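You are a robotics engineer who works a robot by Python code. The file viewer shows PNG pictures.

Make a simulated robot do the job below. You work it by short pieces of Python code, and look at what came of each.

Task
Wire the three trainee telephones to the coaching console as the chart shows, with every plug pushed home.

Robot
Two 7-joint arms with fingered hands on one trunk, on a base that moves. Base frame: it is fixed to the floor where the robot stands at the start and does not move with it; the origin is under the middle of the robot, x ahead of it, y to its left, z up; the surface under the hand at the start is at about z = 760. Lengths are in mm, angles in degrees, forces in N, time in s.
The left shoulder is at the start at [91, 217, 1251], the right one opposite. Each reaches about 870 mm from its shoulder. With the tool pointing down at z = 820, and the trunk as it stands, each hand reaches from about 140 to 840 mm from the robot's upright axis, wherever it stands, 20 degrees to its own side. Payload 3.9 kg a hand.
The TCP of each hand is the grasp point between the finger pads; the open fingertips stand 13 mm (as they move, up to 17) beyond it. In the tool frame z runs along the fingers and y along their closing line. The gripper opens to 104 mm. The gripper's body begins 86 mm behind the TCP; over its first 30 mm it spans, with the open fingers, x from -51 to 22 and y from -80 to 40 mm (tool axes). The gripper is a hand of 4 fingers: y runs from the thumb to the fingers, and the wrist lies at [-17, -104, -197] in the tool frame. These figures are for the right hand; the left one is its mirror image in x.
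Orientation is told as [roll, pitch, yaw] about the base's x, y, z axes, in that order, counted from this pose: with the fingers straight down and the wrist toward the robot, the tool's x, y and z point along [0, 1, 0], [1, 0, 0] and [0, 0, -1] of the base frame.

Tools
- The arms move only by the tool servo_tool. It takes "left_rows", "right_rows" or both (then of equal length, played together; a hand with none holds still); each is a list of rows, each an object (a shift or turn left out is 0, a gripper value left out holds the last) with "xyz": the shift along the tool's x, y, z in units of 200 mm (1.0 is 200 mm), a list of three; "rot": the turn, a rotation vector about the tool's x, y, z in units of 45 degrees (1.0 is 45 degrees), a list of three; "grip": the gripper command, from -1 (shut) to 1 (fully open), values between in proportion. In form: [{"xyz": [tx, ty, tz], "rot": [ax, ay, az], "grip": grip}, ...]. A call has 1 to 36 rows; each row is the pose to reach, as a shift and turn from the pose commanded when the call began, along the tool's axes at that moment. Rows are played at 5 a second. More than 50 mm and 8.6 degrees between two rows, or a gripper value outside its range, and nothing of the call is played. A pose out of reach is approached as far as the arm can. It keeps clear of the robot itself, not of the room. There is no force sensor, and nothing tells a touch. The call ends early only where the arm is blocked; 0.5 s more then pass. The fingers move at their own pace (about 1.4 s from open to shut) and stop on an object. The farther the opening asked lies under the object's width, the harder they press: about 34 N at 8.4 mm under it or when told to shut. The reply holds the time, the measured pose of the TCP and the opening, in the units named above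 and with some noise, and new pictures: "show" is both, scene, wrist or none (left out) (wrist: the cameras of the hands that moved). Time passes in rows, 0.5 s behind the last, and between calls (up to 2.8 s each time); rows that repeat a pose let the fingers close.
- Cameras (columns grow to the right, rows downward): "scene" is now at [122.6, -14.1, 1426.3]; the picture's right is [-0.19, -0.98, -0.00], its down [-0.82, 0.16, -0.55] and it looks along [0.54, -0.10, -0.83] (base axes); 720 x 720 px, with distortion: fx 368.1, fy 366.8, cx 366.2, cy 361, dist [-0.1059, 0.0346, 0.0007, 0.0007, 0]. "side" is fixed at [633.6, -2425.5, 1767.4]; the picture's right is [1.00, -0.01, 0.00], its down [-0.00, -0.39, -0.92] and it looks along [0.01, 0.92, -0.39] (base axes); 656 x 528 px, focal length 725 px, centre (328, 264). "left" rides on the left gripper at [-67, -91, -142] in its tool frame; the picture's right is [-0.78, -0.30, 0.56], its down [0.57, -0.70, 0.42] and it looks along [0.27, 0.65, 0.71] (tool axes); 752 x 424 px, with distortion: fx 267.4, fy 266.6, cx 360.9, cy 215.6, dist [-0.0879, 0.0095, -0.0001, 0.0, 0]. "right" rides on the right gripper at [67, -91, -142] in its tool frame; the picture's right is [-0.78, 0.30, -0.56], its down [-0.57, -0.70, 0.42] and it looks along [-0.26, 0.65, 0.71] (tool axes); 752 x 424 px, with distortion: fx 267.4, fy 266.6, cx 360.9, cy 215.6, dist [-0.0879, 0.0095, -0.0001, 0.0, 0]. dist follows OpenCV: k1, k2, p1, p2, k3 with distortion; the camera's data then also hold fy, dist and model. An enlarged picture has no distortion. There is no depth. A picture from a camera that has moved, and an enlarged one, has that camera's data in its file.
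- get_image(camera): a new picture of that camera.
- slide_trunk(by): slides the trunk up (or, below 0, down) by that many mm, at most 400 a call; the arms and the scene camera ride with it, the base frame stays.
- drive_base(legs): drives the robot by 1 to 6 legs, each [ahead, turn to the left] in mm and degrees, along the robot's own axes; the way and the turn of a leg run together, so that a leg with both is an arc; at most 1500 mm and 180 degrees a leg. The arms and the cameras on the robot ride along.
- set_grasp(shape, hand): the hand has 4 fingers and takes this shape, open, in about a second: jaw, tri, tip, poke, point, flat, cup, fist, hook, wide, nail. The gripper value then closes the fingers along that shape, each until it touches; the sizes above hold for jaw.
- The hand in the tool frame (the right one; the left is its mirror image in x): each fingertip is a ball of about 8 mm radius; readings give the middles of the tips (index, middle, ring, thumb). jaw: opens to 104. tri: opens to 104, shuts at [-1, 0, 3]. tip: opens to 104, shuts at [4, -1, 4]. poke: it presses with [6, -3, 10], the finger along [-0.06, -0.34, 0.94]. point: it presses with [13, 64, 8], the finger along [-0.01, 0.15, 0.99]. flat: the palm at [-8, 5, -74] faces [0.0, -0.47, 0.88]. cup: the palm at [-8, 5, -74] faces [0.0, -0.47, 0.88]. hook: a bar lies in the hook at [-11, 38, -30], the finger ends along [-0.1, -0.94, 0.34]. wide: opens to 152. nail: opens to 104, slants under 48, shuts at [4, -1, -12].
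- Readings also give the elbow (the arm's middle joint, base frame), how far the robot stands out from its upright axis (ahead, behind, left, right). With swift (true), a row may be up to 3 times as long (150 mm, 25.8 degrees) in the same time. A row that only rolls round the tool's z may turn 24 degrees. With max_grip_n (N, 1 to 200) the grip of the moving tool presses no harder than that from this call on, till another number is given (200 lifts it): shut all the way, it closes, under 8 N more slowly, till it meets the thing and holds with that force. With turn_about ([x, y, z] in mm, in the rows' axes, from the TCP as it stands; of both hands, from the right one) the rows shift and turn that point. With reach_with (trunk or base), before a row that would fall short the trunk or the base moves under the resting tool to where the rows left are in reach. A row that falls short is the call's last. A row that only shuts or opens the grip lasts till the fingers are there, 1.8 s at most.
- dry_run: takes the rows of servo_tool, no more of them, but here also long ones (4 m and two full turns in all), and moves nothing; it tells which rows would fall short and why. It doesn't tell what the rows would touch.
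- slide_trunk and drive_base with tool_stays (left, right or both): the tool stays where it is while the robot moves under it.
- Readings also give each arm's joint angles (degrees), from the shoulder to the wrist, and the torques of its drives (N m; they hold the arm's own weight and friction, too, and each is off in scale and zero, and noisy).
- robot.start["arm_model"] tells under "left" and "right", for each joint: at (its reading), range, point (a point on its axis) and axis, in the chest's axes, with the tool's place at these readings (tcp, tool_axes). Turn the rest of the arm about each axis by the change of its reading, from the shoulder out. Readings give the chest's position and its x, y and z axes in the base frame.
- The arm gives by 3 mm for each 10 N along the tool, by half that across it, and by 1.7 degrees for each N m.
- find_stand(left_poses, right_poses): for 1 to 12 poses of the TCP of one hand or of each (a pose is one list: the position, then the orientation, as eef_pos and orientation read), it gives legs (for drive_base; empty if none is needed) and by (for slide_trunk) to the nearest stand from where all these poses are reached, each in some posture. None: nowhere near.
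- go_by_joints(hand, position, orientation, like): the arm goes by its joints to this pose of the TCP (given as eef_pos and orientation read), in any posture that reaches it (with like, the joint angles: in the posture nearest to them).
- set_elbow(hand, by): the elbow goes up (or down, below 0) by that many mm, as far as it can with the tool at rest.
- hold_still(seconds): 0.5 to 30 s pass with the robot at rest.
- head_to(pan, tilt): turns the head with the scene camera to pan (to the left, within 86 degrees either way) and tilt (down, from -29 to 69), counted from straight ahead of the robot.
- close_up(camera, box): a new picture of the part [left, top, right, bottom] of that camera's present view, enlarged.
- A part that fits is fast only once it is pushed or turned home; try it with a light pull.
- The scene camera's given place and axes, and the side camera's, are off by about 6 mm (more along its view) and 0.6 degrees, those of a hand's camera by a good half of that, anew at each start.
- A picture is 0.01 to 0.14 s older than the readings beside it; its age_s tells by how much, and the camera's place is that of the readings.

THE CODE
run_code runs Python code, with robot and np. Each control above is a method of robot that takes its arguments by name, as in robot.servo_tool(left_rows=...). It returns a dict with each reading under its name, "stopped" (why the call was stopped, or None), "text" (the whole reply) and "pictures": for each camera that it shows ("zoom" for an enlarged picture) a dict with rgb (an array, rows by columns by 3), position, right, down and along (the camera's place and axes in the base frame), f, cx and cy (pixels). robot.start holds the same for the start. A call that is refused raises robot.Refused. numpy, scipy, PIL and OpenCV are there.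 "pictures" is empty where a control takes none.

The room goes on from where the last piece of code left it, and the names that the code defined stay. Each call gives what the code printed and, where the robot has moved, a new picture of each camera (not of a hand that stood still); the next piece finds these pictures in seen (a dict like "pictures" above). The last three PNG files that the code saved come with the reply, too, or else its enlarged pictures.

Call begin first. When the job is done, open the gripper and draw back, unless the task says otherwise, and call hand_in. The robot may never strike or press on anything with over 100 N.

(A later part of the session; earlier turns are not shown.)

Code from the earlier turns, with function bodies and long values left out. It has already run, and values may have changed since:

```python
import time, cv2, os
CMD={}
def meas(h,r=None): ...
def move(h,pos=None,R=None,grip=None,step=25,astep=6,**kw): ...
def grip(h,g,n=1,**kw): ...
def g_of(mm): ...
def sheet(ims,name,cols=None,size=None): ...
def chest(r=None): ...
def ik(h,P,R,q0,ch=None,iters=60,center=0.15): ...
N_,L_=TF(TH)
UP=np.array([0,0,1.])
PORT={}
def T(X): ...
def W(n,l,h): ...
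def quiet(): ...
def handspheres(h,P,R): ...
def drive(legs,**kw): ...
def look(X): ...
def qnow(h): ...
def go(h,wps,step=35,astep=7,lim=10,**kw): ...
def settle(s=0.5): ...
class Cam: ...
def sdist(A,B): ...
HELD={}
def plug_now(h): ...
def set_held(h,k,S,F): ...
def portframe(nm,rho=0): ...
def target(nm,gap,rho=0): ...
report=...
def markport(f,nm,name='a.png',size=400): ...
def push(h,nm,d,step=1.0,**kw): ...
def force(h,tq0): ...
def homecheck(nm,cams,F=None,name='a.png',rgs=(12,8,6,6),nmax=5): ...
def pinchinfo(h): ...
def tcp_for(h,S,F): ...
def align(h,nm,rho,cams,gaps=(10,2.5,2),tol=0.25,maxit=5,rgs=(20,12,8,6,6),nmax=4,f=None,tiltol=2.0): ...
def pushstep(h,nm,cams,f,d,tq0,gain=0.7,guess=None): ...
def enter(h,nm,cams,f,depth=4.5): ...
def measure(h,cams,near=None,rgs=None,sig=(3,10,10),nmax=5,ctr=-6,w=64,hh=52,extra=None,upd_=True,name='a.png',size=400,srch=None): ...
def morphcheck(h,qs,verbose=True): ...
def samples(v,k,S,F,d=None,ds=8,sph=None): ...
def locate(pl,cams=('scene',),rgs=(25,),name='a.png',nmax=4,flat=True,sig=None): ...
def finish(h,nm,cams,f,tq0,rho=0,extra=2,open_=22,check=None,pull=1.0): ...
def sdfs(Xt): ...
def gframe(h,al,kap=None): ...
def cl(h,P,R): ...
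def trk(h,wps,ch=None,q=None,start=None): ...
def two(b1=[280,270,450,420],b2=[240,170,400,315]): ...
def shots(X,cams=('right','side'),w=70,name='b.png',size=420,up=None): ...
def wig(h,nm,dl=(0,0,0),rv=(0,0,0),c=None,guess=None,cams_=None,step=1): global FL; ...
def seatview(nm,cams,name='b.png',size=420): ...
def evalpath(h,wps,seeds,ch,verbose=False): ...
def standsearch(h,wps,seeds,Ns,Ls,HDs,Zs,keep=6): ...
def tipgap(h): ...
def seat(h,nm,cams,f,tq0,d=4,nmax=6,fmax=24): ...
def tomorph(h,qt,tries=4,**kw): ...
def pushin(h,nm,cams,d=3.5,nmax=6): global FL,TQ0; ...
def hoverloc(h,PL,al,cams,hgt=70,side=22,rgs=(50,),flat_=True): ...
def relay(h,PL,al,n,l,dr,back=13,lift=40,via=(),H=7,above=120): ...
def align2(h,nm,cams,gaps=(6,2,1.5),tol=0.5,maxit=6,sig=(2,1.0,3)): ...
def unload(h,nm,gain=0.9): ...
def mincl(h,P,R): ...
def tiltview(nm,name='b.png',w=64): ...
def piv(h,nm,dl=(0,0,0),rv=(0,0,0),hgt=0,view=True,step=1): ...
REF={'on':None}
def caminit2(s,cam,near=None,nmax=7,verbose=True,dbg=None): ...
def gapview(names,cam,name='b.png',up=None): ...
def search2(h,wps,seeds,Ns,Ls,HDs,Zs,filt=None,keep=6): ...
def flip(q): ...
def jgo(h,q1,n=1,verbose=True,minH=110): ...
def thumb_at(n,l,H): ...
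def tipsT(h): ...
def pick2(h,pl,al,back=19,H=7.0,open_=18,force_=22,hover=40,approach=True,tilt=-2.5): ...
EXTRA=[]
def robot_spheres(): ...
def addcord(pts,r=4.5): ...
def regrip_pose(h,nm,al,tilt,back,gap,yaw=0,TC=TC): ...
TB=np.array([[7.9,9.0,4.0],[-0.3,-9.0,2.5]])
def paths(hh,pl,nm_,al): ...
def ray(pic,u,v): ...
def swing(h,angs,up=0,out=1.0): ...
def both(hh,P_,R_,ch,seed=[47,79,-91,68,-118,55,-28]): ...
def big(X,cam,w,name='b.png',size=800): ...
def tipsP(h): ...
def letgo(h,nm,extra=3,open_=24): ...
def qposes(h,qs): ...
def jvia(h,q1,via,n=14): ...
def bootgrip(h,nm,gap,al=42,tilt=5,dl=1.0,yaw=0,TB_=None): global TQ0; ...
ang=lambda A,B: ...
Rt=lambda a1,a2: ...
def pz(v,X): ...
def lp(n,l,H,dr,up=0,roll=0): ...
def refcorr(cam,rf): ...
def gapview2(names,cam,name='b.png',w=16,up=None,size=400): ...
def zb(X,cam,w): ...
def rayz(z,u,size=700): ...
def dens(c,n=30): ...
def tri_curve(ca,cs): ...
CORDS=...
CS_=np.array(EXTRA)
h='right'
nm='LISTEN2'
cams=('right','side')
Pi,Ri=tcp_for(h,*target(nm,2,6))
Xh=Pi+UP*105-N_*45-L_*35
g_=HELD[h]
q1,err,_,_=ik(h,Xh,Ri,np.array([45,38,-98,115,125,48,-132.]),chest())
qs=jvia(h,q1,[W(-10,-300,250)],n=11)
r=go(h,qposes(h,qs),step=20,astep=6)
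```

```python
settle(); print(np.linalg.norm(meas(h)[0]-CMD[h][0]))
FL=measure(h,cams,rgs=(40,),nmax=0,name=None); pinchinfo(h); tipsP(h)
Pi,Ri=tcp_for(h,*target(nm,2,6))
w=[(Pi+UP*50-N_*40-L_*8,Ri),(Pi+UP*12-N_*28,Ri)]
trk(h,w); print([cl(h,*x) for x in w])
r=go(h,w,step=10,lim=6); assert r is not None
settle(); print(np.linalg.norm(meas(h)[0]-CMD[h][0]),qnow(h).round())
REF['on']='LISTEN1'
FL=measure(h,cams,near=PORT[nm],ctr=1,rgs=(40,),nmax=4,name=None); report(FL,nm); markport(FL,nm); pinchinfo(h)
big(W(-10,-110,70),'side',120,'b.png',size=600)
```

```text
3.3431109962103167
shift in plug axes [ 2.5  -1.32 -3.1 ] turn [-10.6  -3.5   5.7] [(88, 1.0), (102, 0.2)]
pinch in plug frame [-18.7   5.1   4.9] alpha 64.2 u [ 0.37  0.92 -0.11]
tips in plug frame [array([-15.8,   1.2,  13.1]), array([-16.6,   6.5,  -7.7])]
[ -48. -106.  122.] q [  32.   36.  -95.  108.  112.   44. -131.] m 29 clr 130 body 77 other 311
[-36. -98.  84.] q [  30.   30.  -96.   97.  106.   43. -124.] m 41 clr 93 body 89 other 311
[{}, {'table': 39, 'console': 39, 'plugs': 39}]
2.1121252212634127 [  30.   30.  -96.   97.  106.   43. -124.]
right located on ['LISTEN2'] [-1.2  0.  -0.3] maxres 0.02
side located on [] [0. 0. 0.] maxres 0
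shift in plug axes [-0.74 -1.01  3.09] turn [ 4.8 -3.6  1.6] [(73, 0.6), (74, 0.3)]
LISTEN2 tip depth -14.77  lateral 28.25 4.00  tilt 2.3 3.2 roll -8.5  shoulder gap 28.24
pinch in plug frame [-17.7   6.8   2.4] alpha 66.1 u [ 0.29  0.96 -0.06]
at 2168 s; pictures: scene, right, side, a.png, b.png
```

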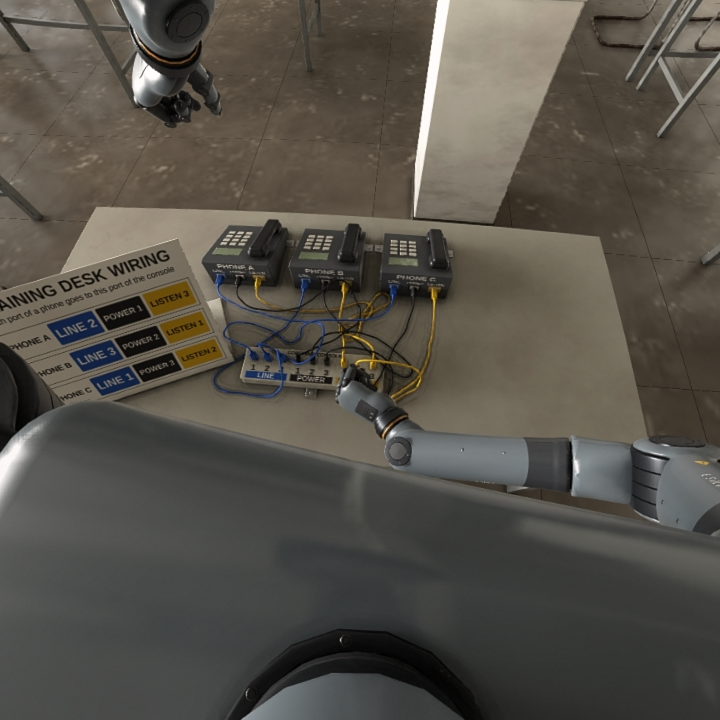

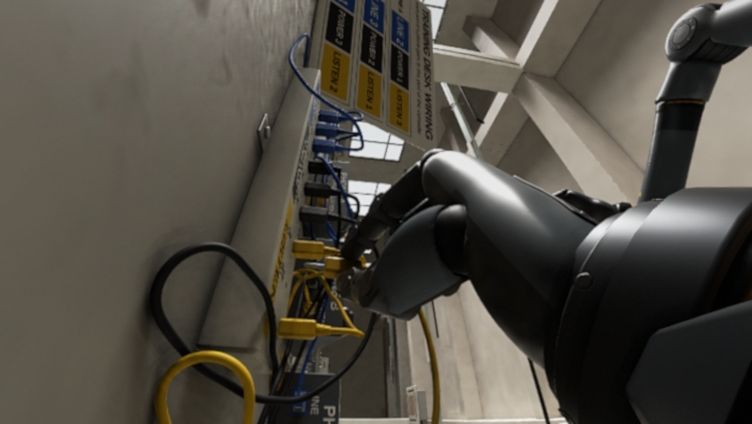

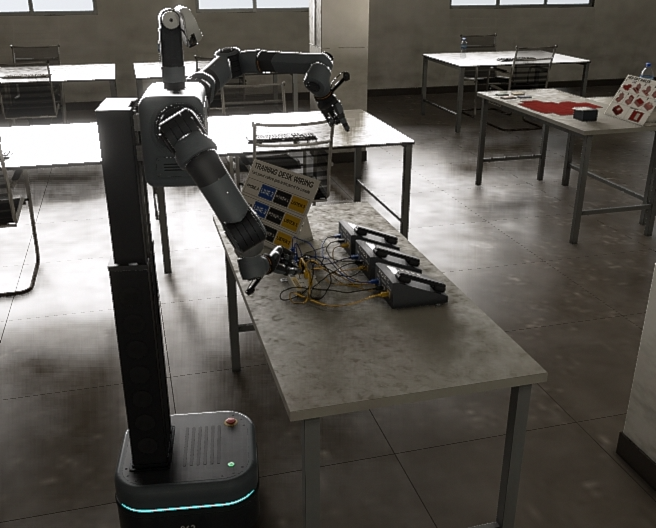

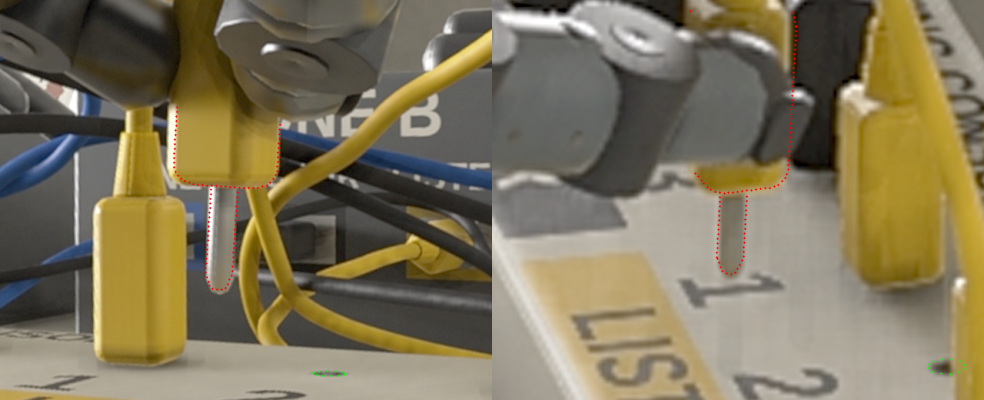

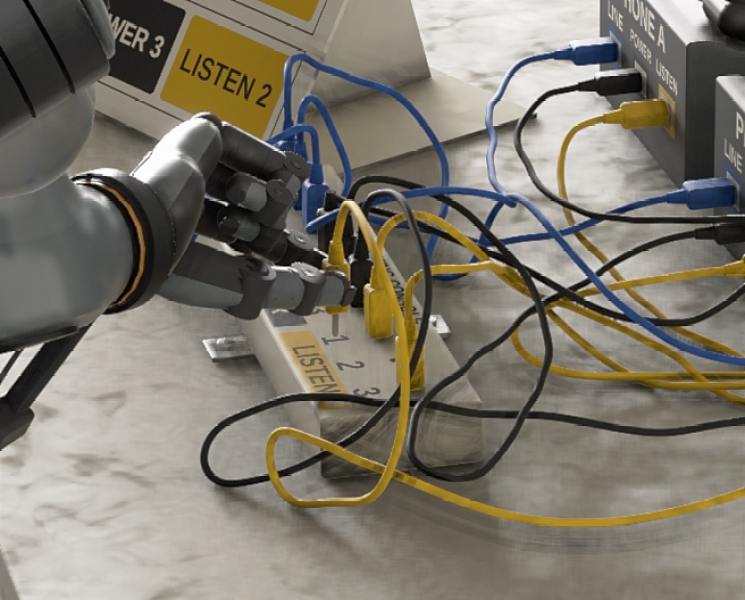

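```python
for rho in (0,3,6,10):
    Pi,Ri=tcp_for(h,*target(nm,-7,rho)); print(rho,cl(h,Pi,Ri),'cord %.0f'%sdist(handspheres(h,Pi,Ri),CS_))
RHO=5
Pi,Ri=tcp_for(h,*target(nm,9,RHO))
r=go(h,[(Pi-N_*14+UP*2,Ri),(Pi,Ri)],step=4,astep=2,lim=3); assert r is not None
settle(); print(np.linalg.norm(meas(h)[0]-CMD[h][0]))
FL=measure(h,cams,near=PORT[nm],ctr=1,rgs=(30,),nmax=4,name=None); report(FL,nm); markport(FL,nm); pinchinfo(h)
big(W(-10,-110,70),'side',120,'b.png',size=600)
```

```text
0 {'table': 15, 'console': 17, 'plugs': 4} cord 18
3 {'table': 15, 'console': 17, 'plugs': 5} cord 16
6 {'table': 15, 'console': 17, 'plugs': 7} cord 15
10 {'table': 15, 'console': 17, 'plugs': 7} cord 13
2.7117797645706054
right located on ['LISTEN2'] [-0.7  0.4 -0.2] maxres 0.01
side located on [] [0. 0. 0.] maxres 0
shift in plug axes [-0.09 -2.72  0.64] turn [-3.2  0.3 -0.1] [(72, 0.7), (61, 0.2)]
LISTEN2 tip depth -9.09  lateral -2.66 0.90  tilt -0.2 -0.3 roll -10.4  shoulder gap 22.59
pinch in plug frame [-17.6   9.4   2.1] alpha 66.0 u [ 0.31  0.94 -0.1 ]
at 2171 s; pictures: scene, right, side, a.png, b.png
```

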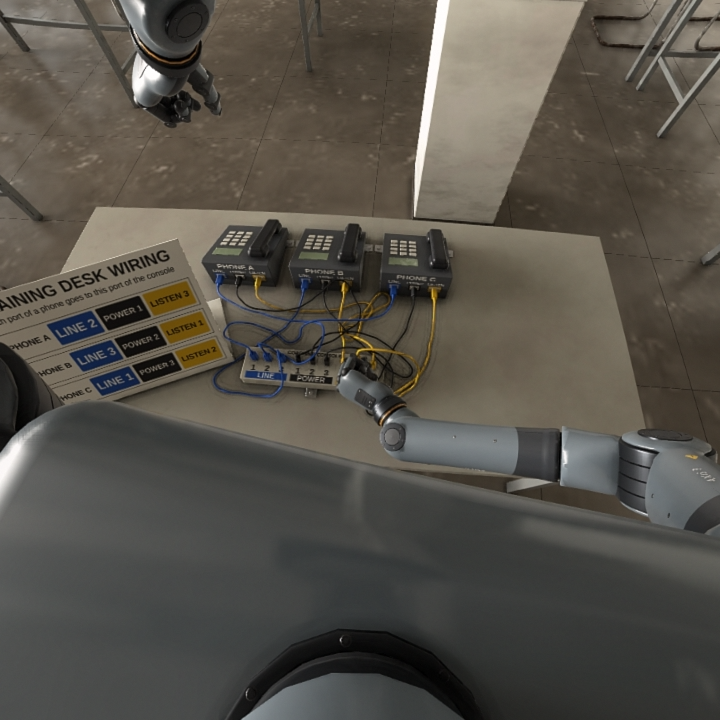

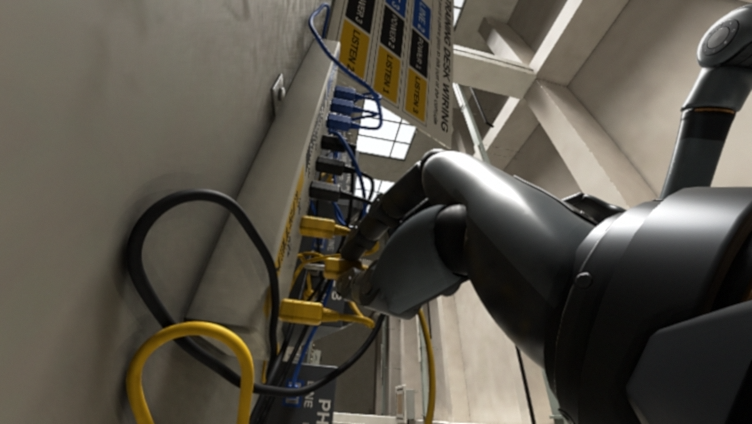

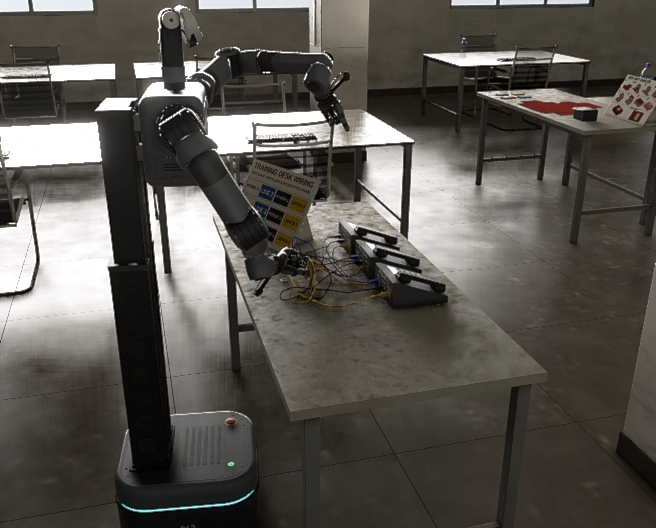

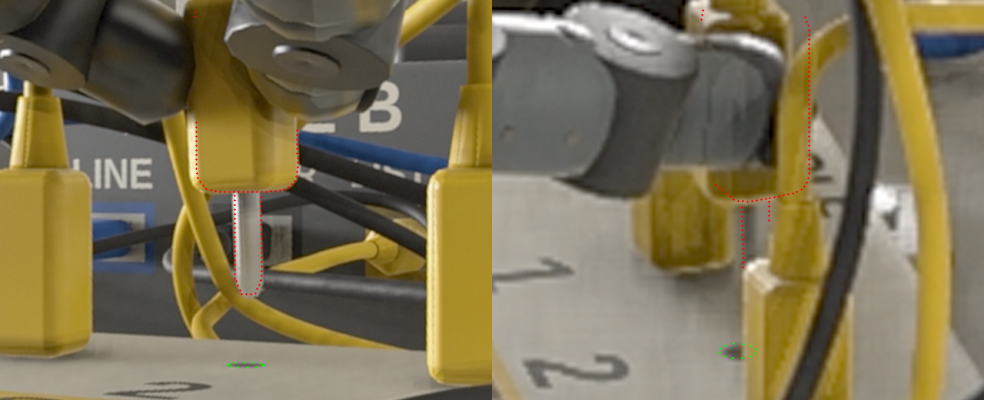

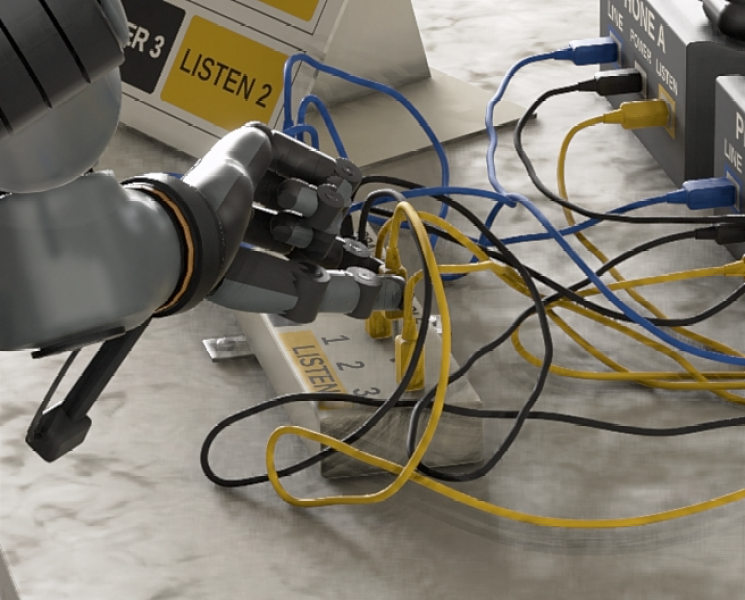

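```python
EXTRA.clear()
addcord([(0.5,-135,66),(0.5,-135,80),(3,-135,87),(8,-134,91),(19,-132,91),(35,-117,84)],3.4)
addcord(CORDS[0][2:11],3.0)
S_,F_=plug_now(h); set_held(h,'LISTEN',S_-N_*2.2,F_)
settle()
FL=measure(h,cams,near=PORT[nm],ctr=1,rgs=(12,),w=54,hh=54,nmax=4,name=None,sig=(3,6,10)); report(FL,nm); markport(FL,nm,size=560); pinchinfo(h); tipsP(h)
```

```text
right located on ['LISTEN2'] [-0.7  0.4 -0.2] maxres 0.01
side located on [] [0. 0. 0.] maxres 0
shift in plug axes [ 0.1   0.6  -1.19] turn [-2.   0.3 -0.5] [(76, 0.7), (51, 0.3)]
LISTEN2 tip depth -9.00  lateral -0.20 -0.42  tilt -0.7 -0.5 roll -12.4  shoulder gap 22.50
pinch in plug frame [-17.8   6.4   3.1] alpha 65.5 u [ 0.33  0.93 -0.13]
tips in plug frame [array([-15.9,   1.7,  11.6]), array([-16. ,   7. , -10.6])]
at 2171 s; pictures: scene, side, a.png
```

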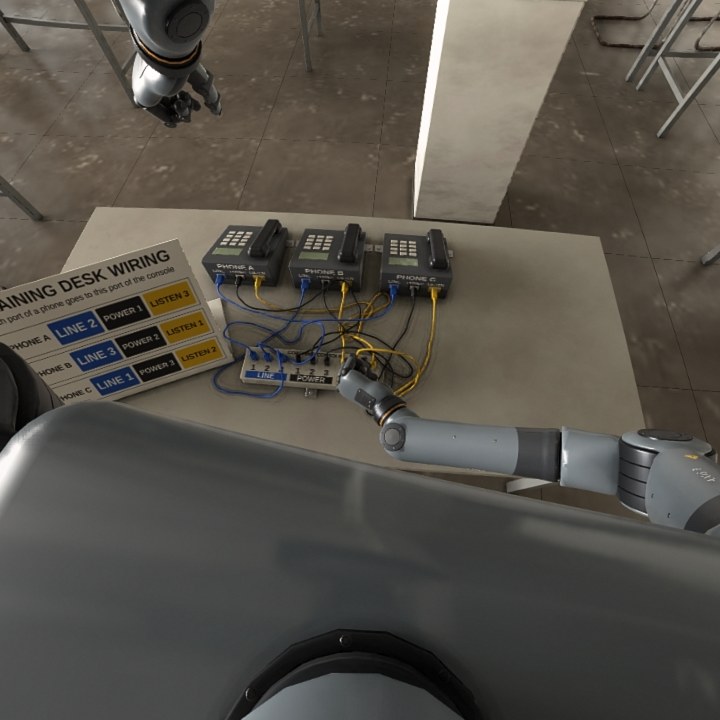

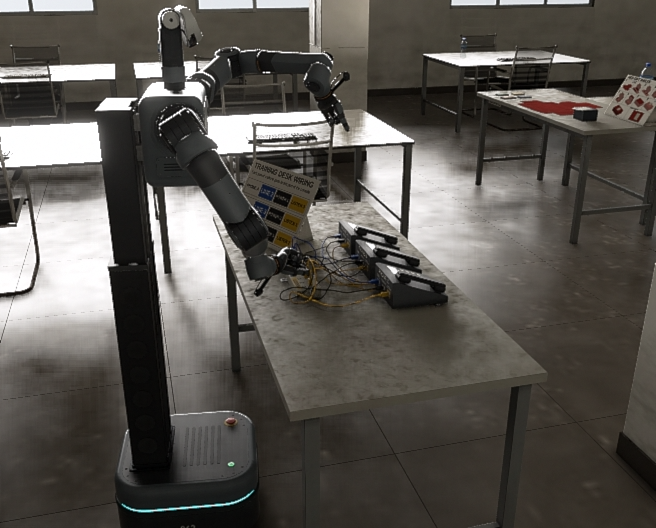

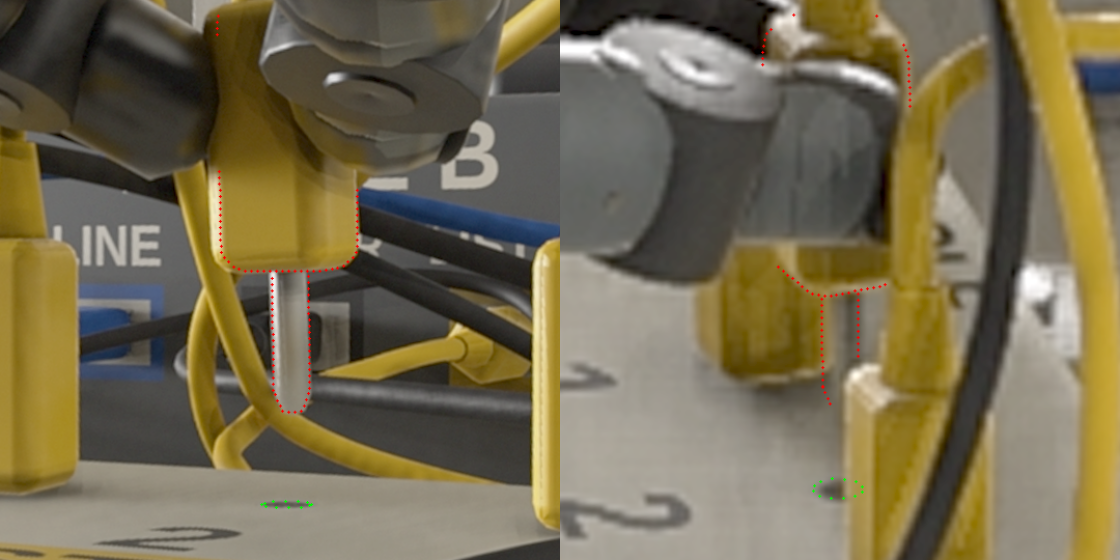

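```python
FL=align(h,nm,RHO,cams,gaps=(5,2,2),tol=0.3,maxit=4,tiltol=4.0,f=FL,rgs=(12,8,6,6)); markport(FL,nm,size=560)
```

```text
[1, 0] [-0.26 -1.61 -0.56] turn [ 1.4  1.8 -1.6] [(76, 0.6), (26, 0.2)] | LISTEN2 tip depth -5.30  lateral -2.14 -0.55  tilt -2.6 -2.0 roll -11.1  shoulder gap 18.78
[0, 0, 0] [ 0.19  0.38 -0.51] turn [-0.8  0.8  1.9] [(73, 0.6), (35, 0.3)] | LISTEN2 tip depth -1.82  lateral 0.67 -0.85  tilt -0.9 -3.1 roll -11.9  shoulder gap 15.30
[1, 0] [ 0.28 -0.51  0.84] turn [ 2.  -1.2  1.8] [(72, 0.7), (32, 0.4)] | LISTEN2 tip depth -1.67  lateral 0.14 1.11  tilt 1.1 -2.3 roll -9.8  shoulder gap 15.16
[0, 0, 0] [ 0.71  1.42 -0.4 ] turn [-0.2  0.  -1.5] [(75, 0.8), (36, 0.4)] | LISTEN2 tip depth -1.33  lateral 0.99 -0.60  tilt -0.4 -2.0 roll -10.1  shoulder gap 14.83
at 2176 s; pictures: scene, right, side, a.png
```

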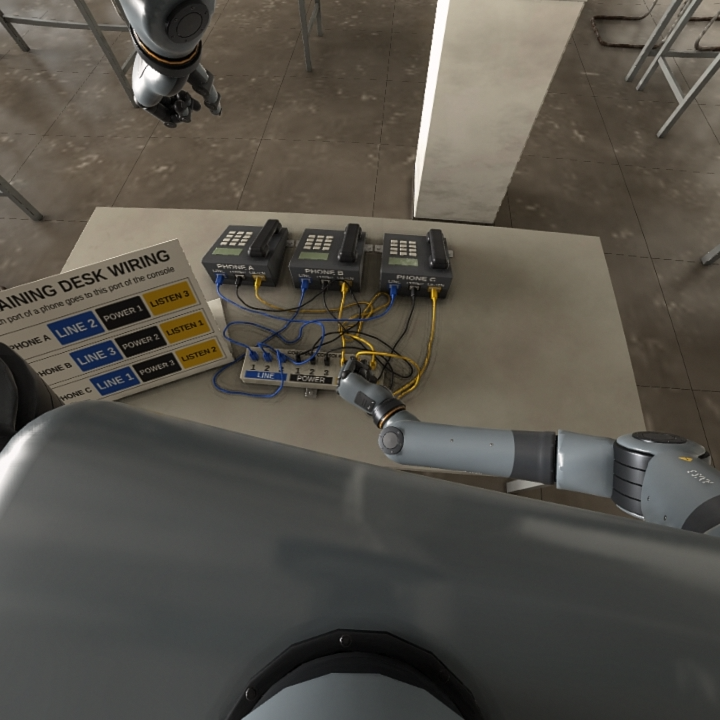

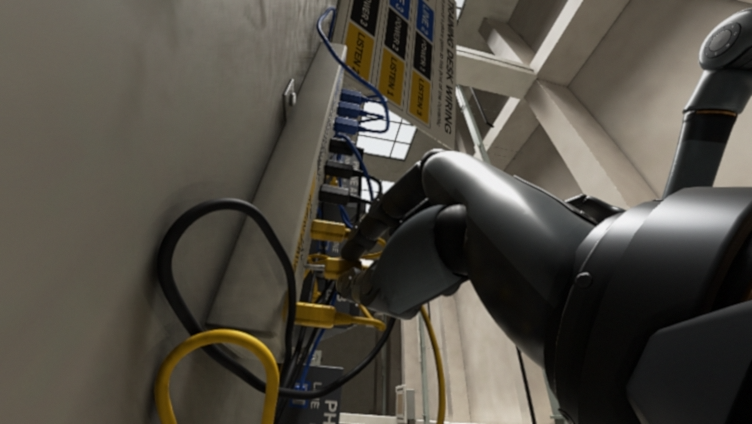

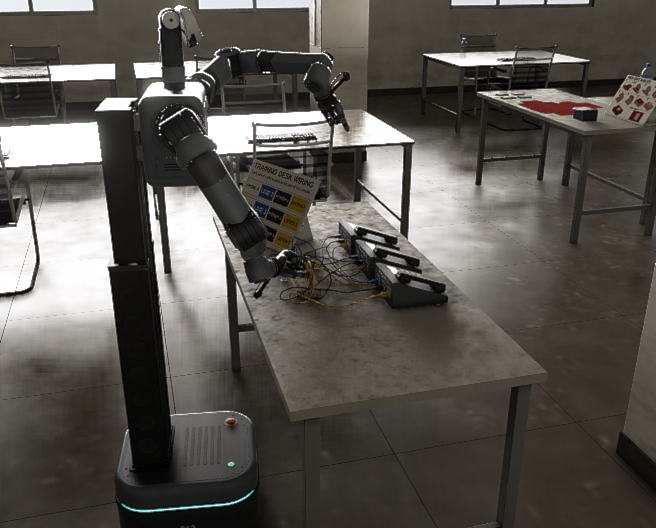

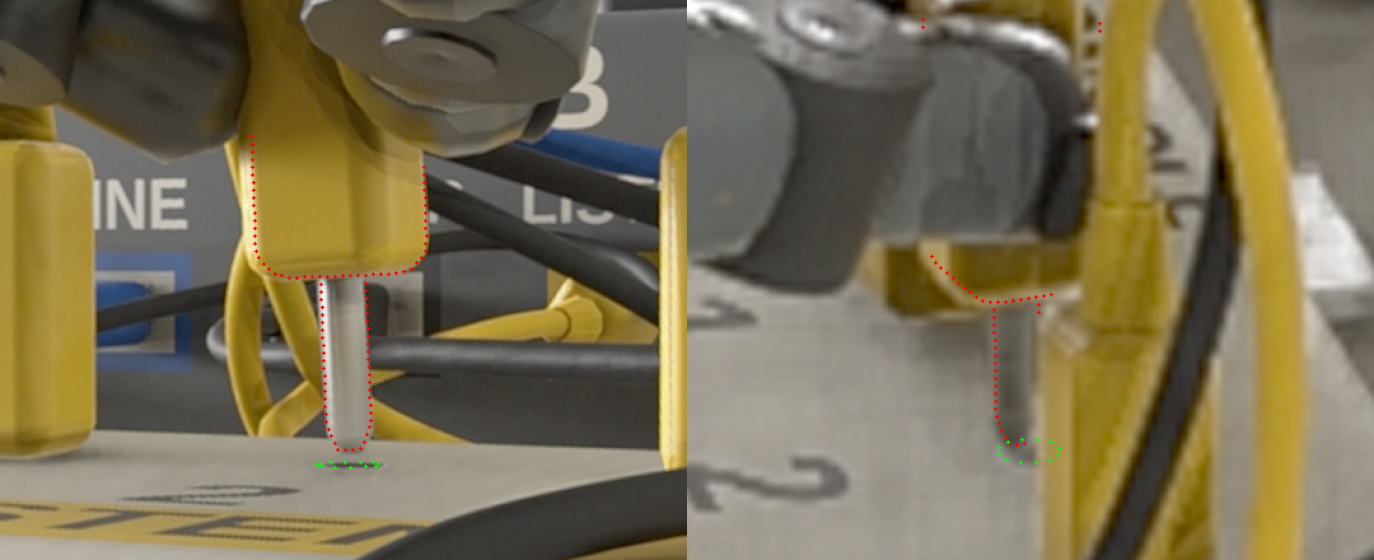

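```python
F0=portframe(nm); e=FL['e']
p,R=CMD[h]; move(h,p-F0[:,1:]@e[1:]*0.9+UP*0.2,R,step=1); settle()
FL=measure(h,cams,near=PORT[nm],ctr=1,rgs=(12,),w=54,hh=50,nmax=4,name=None,sig=(3,6,10)); FL['e']=report(FL,nm); FL['lag']=0; markport(FL,nm,size=560); print(cl(h,*meas(h)))
```

```text
right located on ['LISTEN2'] [ 0.1 -0.5  0.1] maxres 0.01
side located on [] [0. 0. 0.] maxres 0
shift in plug axes [-0.66  0.03 -0.03] turn [-1.9  0.2  1. ] [(75, 0.7), (36, 0.2)]
LISTEN2 tip depth -2.20  lateral 0.34 -0.16  tilt 0.5 -2.4 roll -11.9  shoulder gap 15.69
{'table': 24, 'console': 26, 'plugs': 7}
at 2177 s; pictures: scene, side, a.png
```

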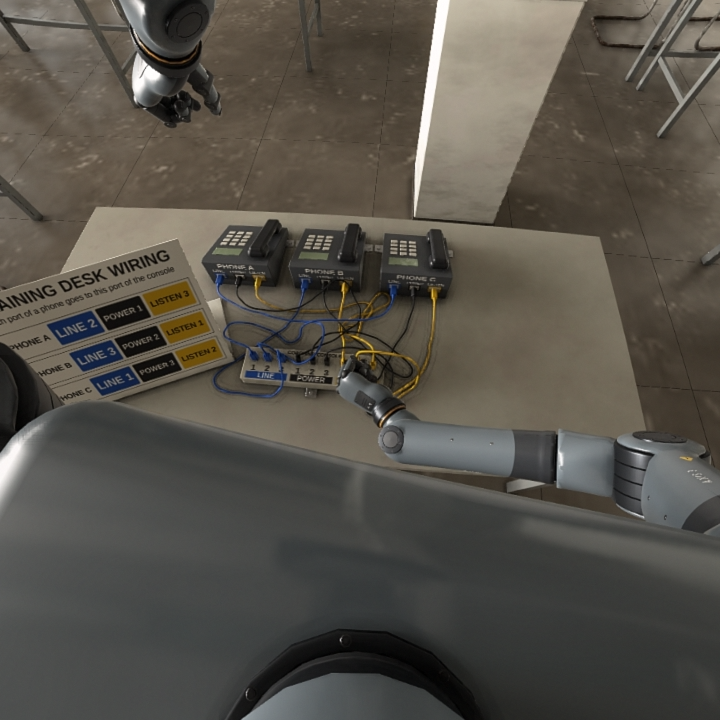

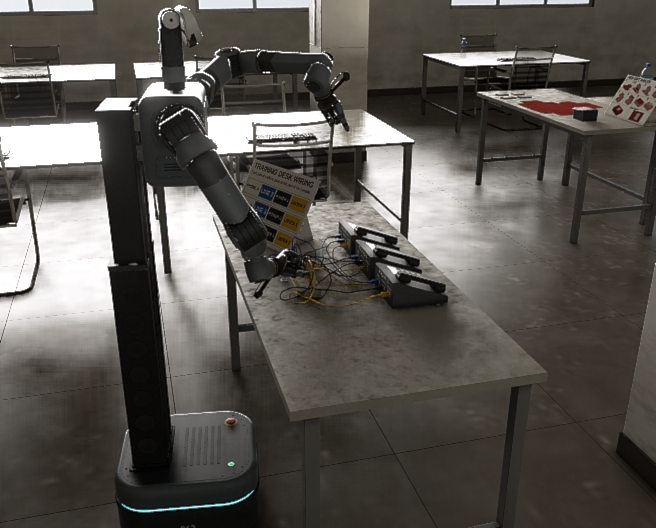

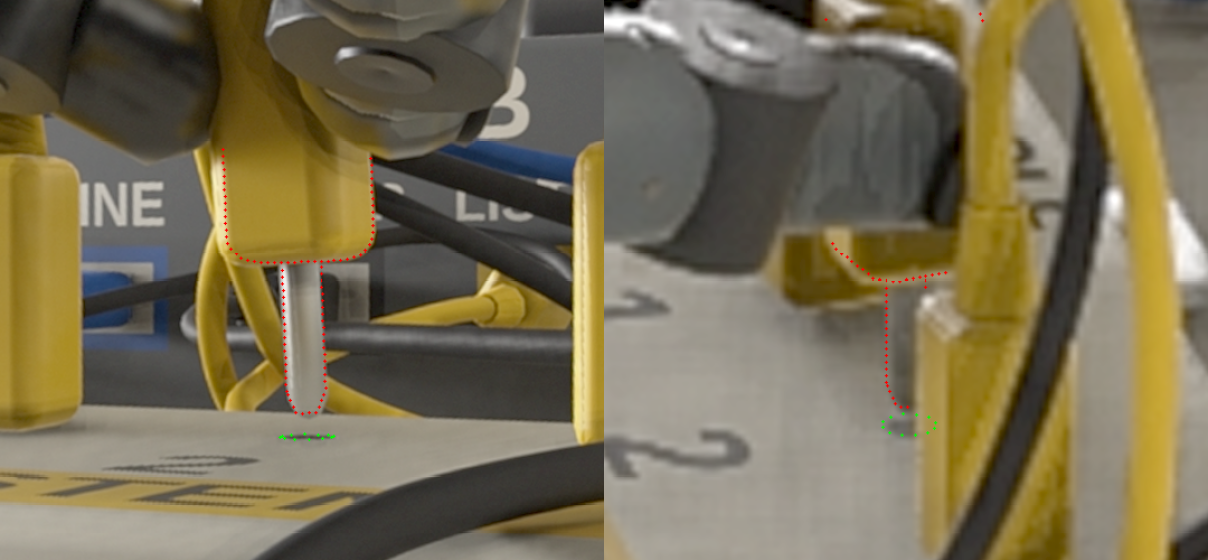

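```python
FL,TQ0=enter(h,nm,cams,FL); markport(FL,nm,size=520)
```

```text
enter F [ 2.3 -1.3  0.1] | LISTEN2 tip depth 3.39  lateral -1.10 0.49  tilt -5.1 -1.3 roll -12.4  shoulder gap 10.05 | lag 1.1 tcp off [ 1.2 -1.8  0.1] tips [[6.7, 7.8, 4.7], [-0.8, -13.4, 2.5]] 5.6 [(66, 0.8), (35, 0.1)]
at 2181 s; pictures: scene, right, side, a.png
```

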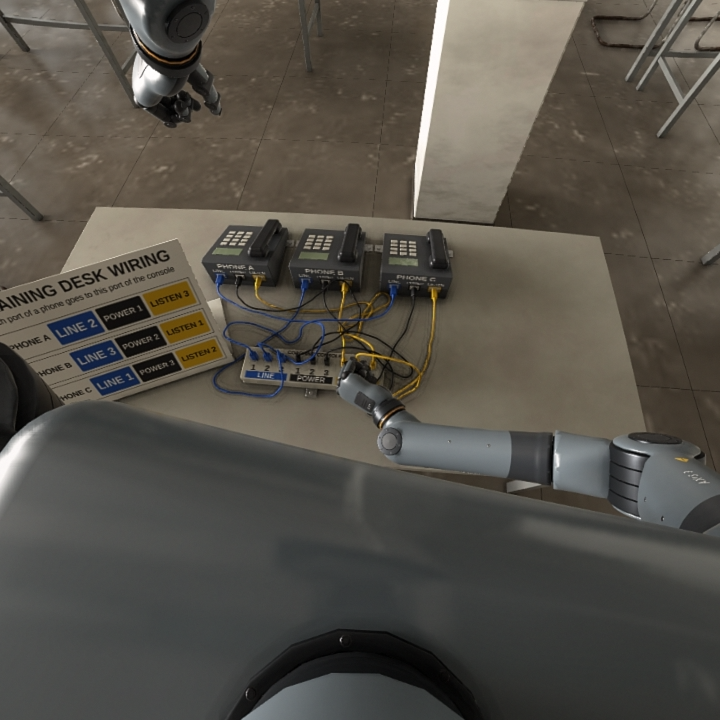

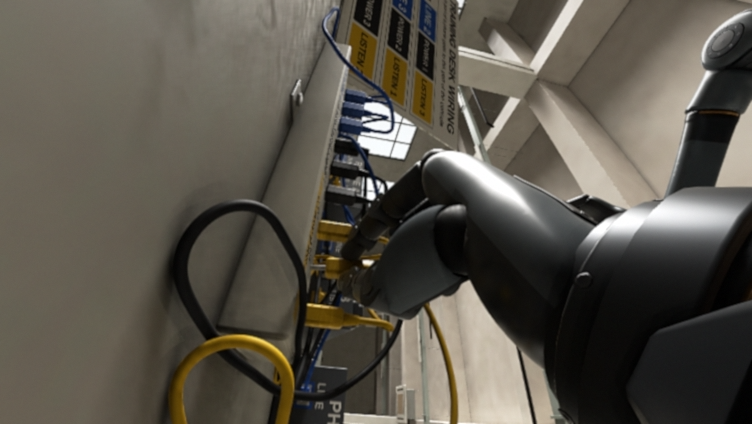

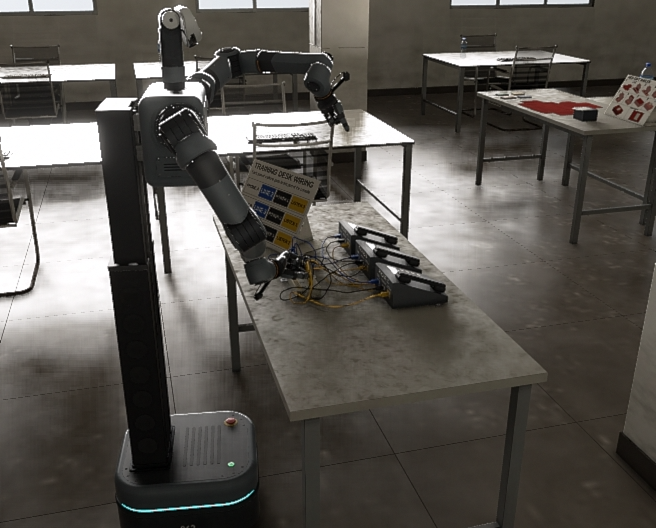

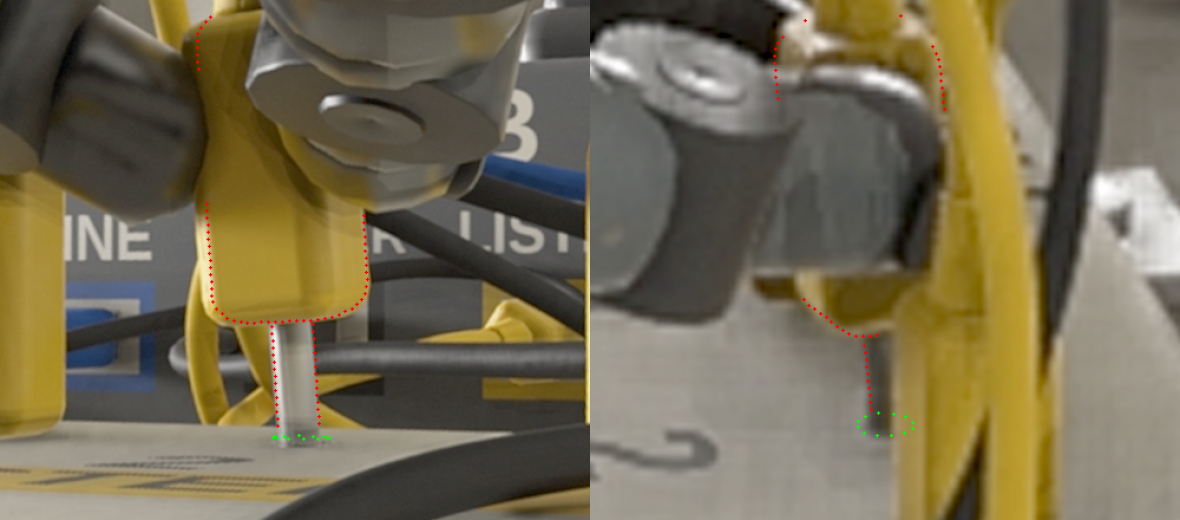

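```python
FL=pushstep(h,nm,cams,FL,1.5,TQ0,gain=0.85)
FL=pushstep(h,nm,cams,FL,2.0,TQ0,gain=0.6); markport(FL,nm,size=520); print(cl(h,*meas(h)))
```

```text
push 1.5 lat [-1.9 -0.5] F [ 2.2 -0.5 -1.3] | LISTEN2 tip depth 4.24  lateral -0.85 0.65  tilt -0.9 -1.9 roll -12.6  shoulder gap 9.25 | lag 1.8 tcp off [ 0.8 -2.1  0.2] tips [[6.7, 7.8, 4.7], [-0.2, -11.9, 2.2]] 5.9 [(57, 0.7), (19, 0.3)]
push 2.0 lat [-0.2 -0.5] F [ 5.2 -0.9 -1.6] | LISTEN2 tip depth 5.01  lateral -0.80 1.03  tilt -0.8 -1.7 roll -11.6  shoulder gap 8.48 | lag 3.0 tcp off [-0.8 -1.5 -0.3] tips [[6.7, 7.8, 4.7], [-0.1, -11.8, 1.6]] 6.4 [(55, 0.6), (16, 0.1)]
{'table': 15, 'console': 17, 'plugs': 4}
at 2185 s; pictures: scene, side, a.png
```

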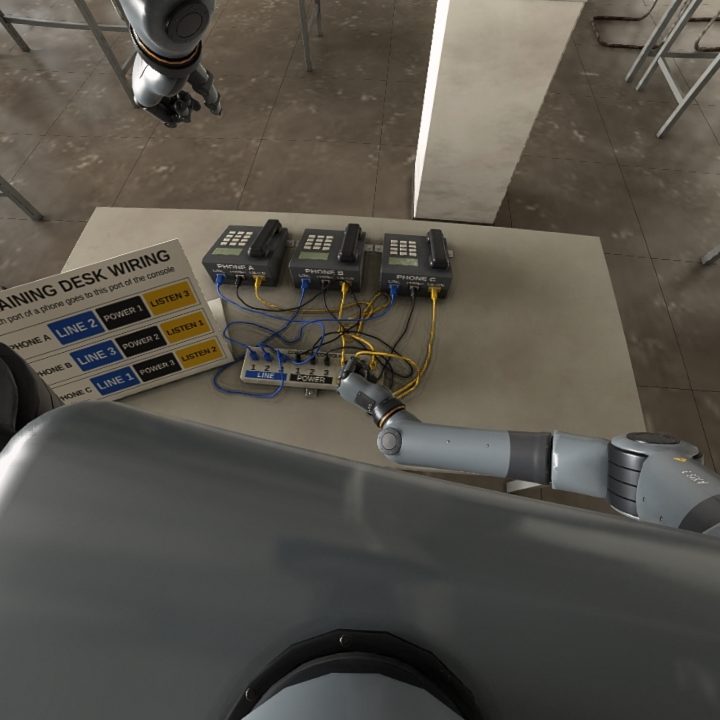

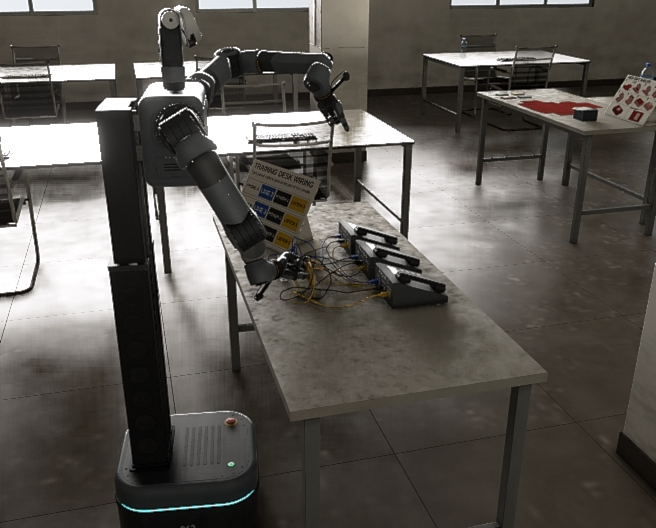

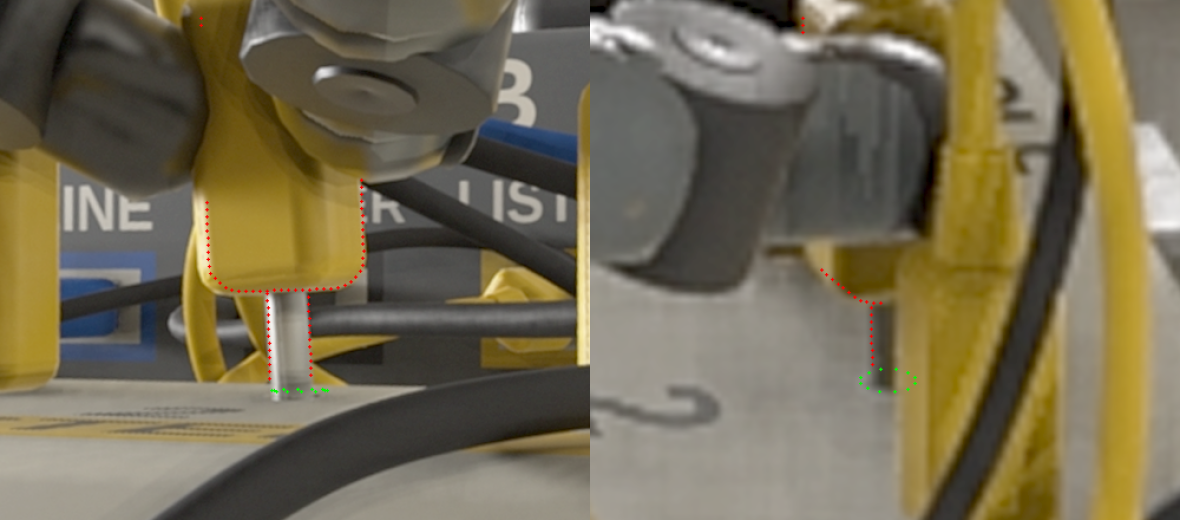

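```python
for i in range(2):
    FL=pushstep(h,nm,cams,FL,2.0,TQ0,gain=0.5)
    if FL['gap']<6 or FL['force'][0]>8.5: break
markport(FL,nm,size=520); print(cl(h,*meas(h)),tipgap(h))
```

```text
push 2.0 lat [-0.2 -0.3] F [ 5.2 -1.3 -0.5] | LISTEN2 tip depth 6.71  lateral -0.48 0.57  tilt -1.4 -1.4 roll -7.5  shoulder gap 6.78 | lag 3.3 tcp off [ 0.6 -1.4 -0.3] tips [[6.7, 7.8, 4.7], [-0.1, -11.8, 1.6]] 6.4 [(51, 0.8), (15, 0.6)]
push 2.0 lat [-0.3 -0.3] F [ 7.7 -1.8 -0.2] | LISTEN2 tip depth 6.89  lateral -0.78 0.88  tilt -1.5 -0.3 roll -10.8  shoulder gap 6.61 | lag 5.1 tcp off [-2.8 -1.2  1.4] tips [[6.7, 7.8, 4.7], [-0.1, -11.8, 1.6]] 6.4 [(55, 0.6), (17, 0.4)]
{'table': 13, 'console': 15, 'plugs': 3} 4.97641532769601
at 2188 s; pictures: scene, side, a.png
```

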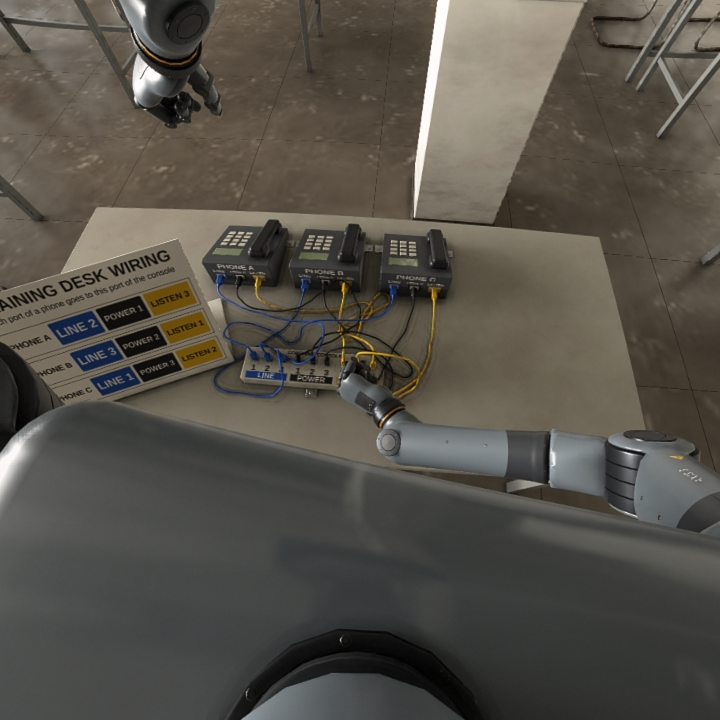

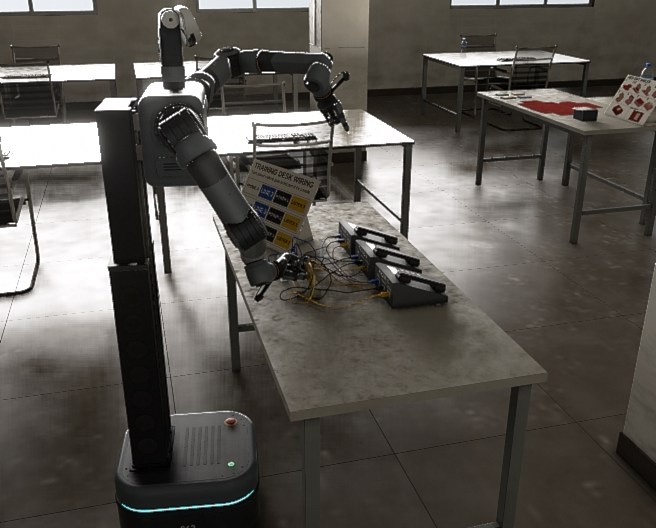

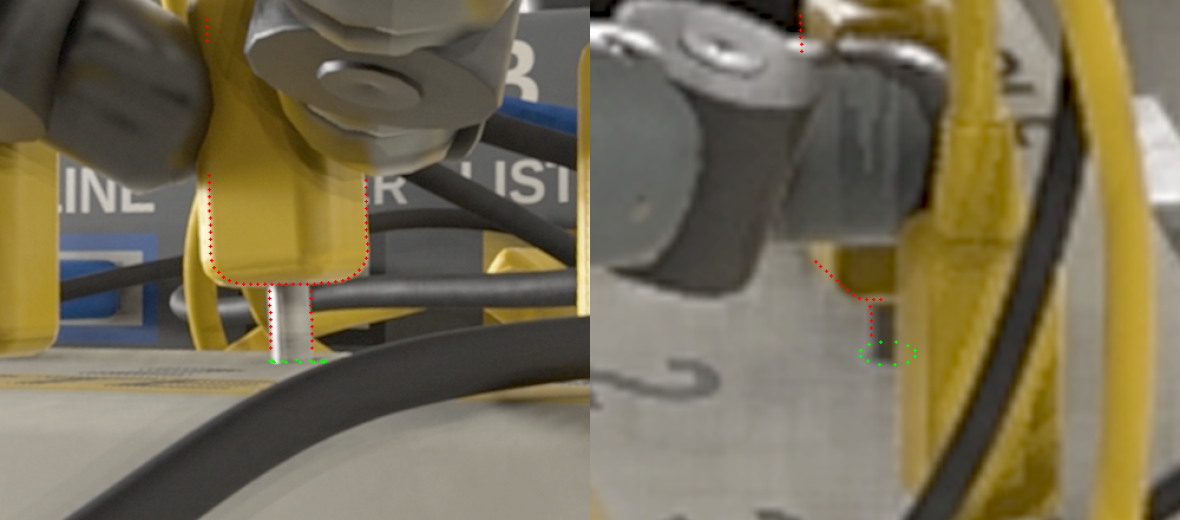

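```python
push(h,nm,-3,step=1.5); settle(); print((F0.T@force(h,TQ0)).round(1))
grip(h,g_of(15),3); settle(); print(tipsT(h))
Pb,Rb,tc=regrip_pose(h,nm,42,5,31.5,6.7,yaw=-3,TC=TB); Pb=Pb-N_*1.0
print(cl(h,Pb,Rb),[T(Pb+Rb@t).round(1) for t in tc]); trk(h,[(Pb,Rb)])
p,R=CMD[h]
r=go(h,[(p+UP*8,R),(Pb,Rb)],step=3,astep=3,lim=0); assert r is not None
settle(); print(tipsT(h),np.linalg.norm(meas(h)[0]-CMD[h][0]))
HELD[h]=None
f=homecheck(nm,cams,F=FL['F']) if False else None
def tv(name='a.png',w=70,size=520):
    ims=[]
    for c_ in cams:
        v=Cam(c_,PORT[nm],3,verbose=False).view(PORT[nm]+UP*24,UP,w,w); im=(255*(v['rgb']/255.)**0.7).astype(np.uint8).copy()
        for t in np.arange(0,50,2.0):
            u=pz(v,PORT[nm]+UP*t); cv2.circle(im,(int(round(u[0])),int(round(u[1]))),1,(0,255,0) if t%10 else (255,0,0),-1)
        ims.append(im)
    sheet(ims,name,size=size)
tv()
```

```text
[ 4.9 -2.3  0. ]
[array([ -3.6, -84.2,  53.6]), array([  -4. , -116. ,   52.3])]
{'console': 35, 'plugs': 6} [array([ -1.8, -92.1,  70.3]), array([  -0.2, -111.9,   71.2])]
[  -0. -104.   75.] q [  41.   31.  -90.   97.  142.   29. -128.] m 22 clr 89 body 109 other 310
[array([  3.1, -86.3,  70.2]), array([   1.3, -118.6,   68.5])] 3.4494301124604787
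  ref LISTEN1 cam corr (N,L,H) [-0.31  0.6   0.3 ] [(85, 0.6)]
at 2195 s; pictures: scene, right, side, a.png
```

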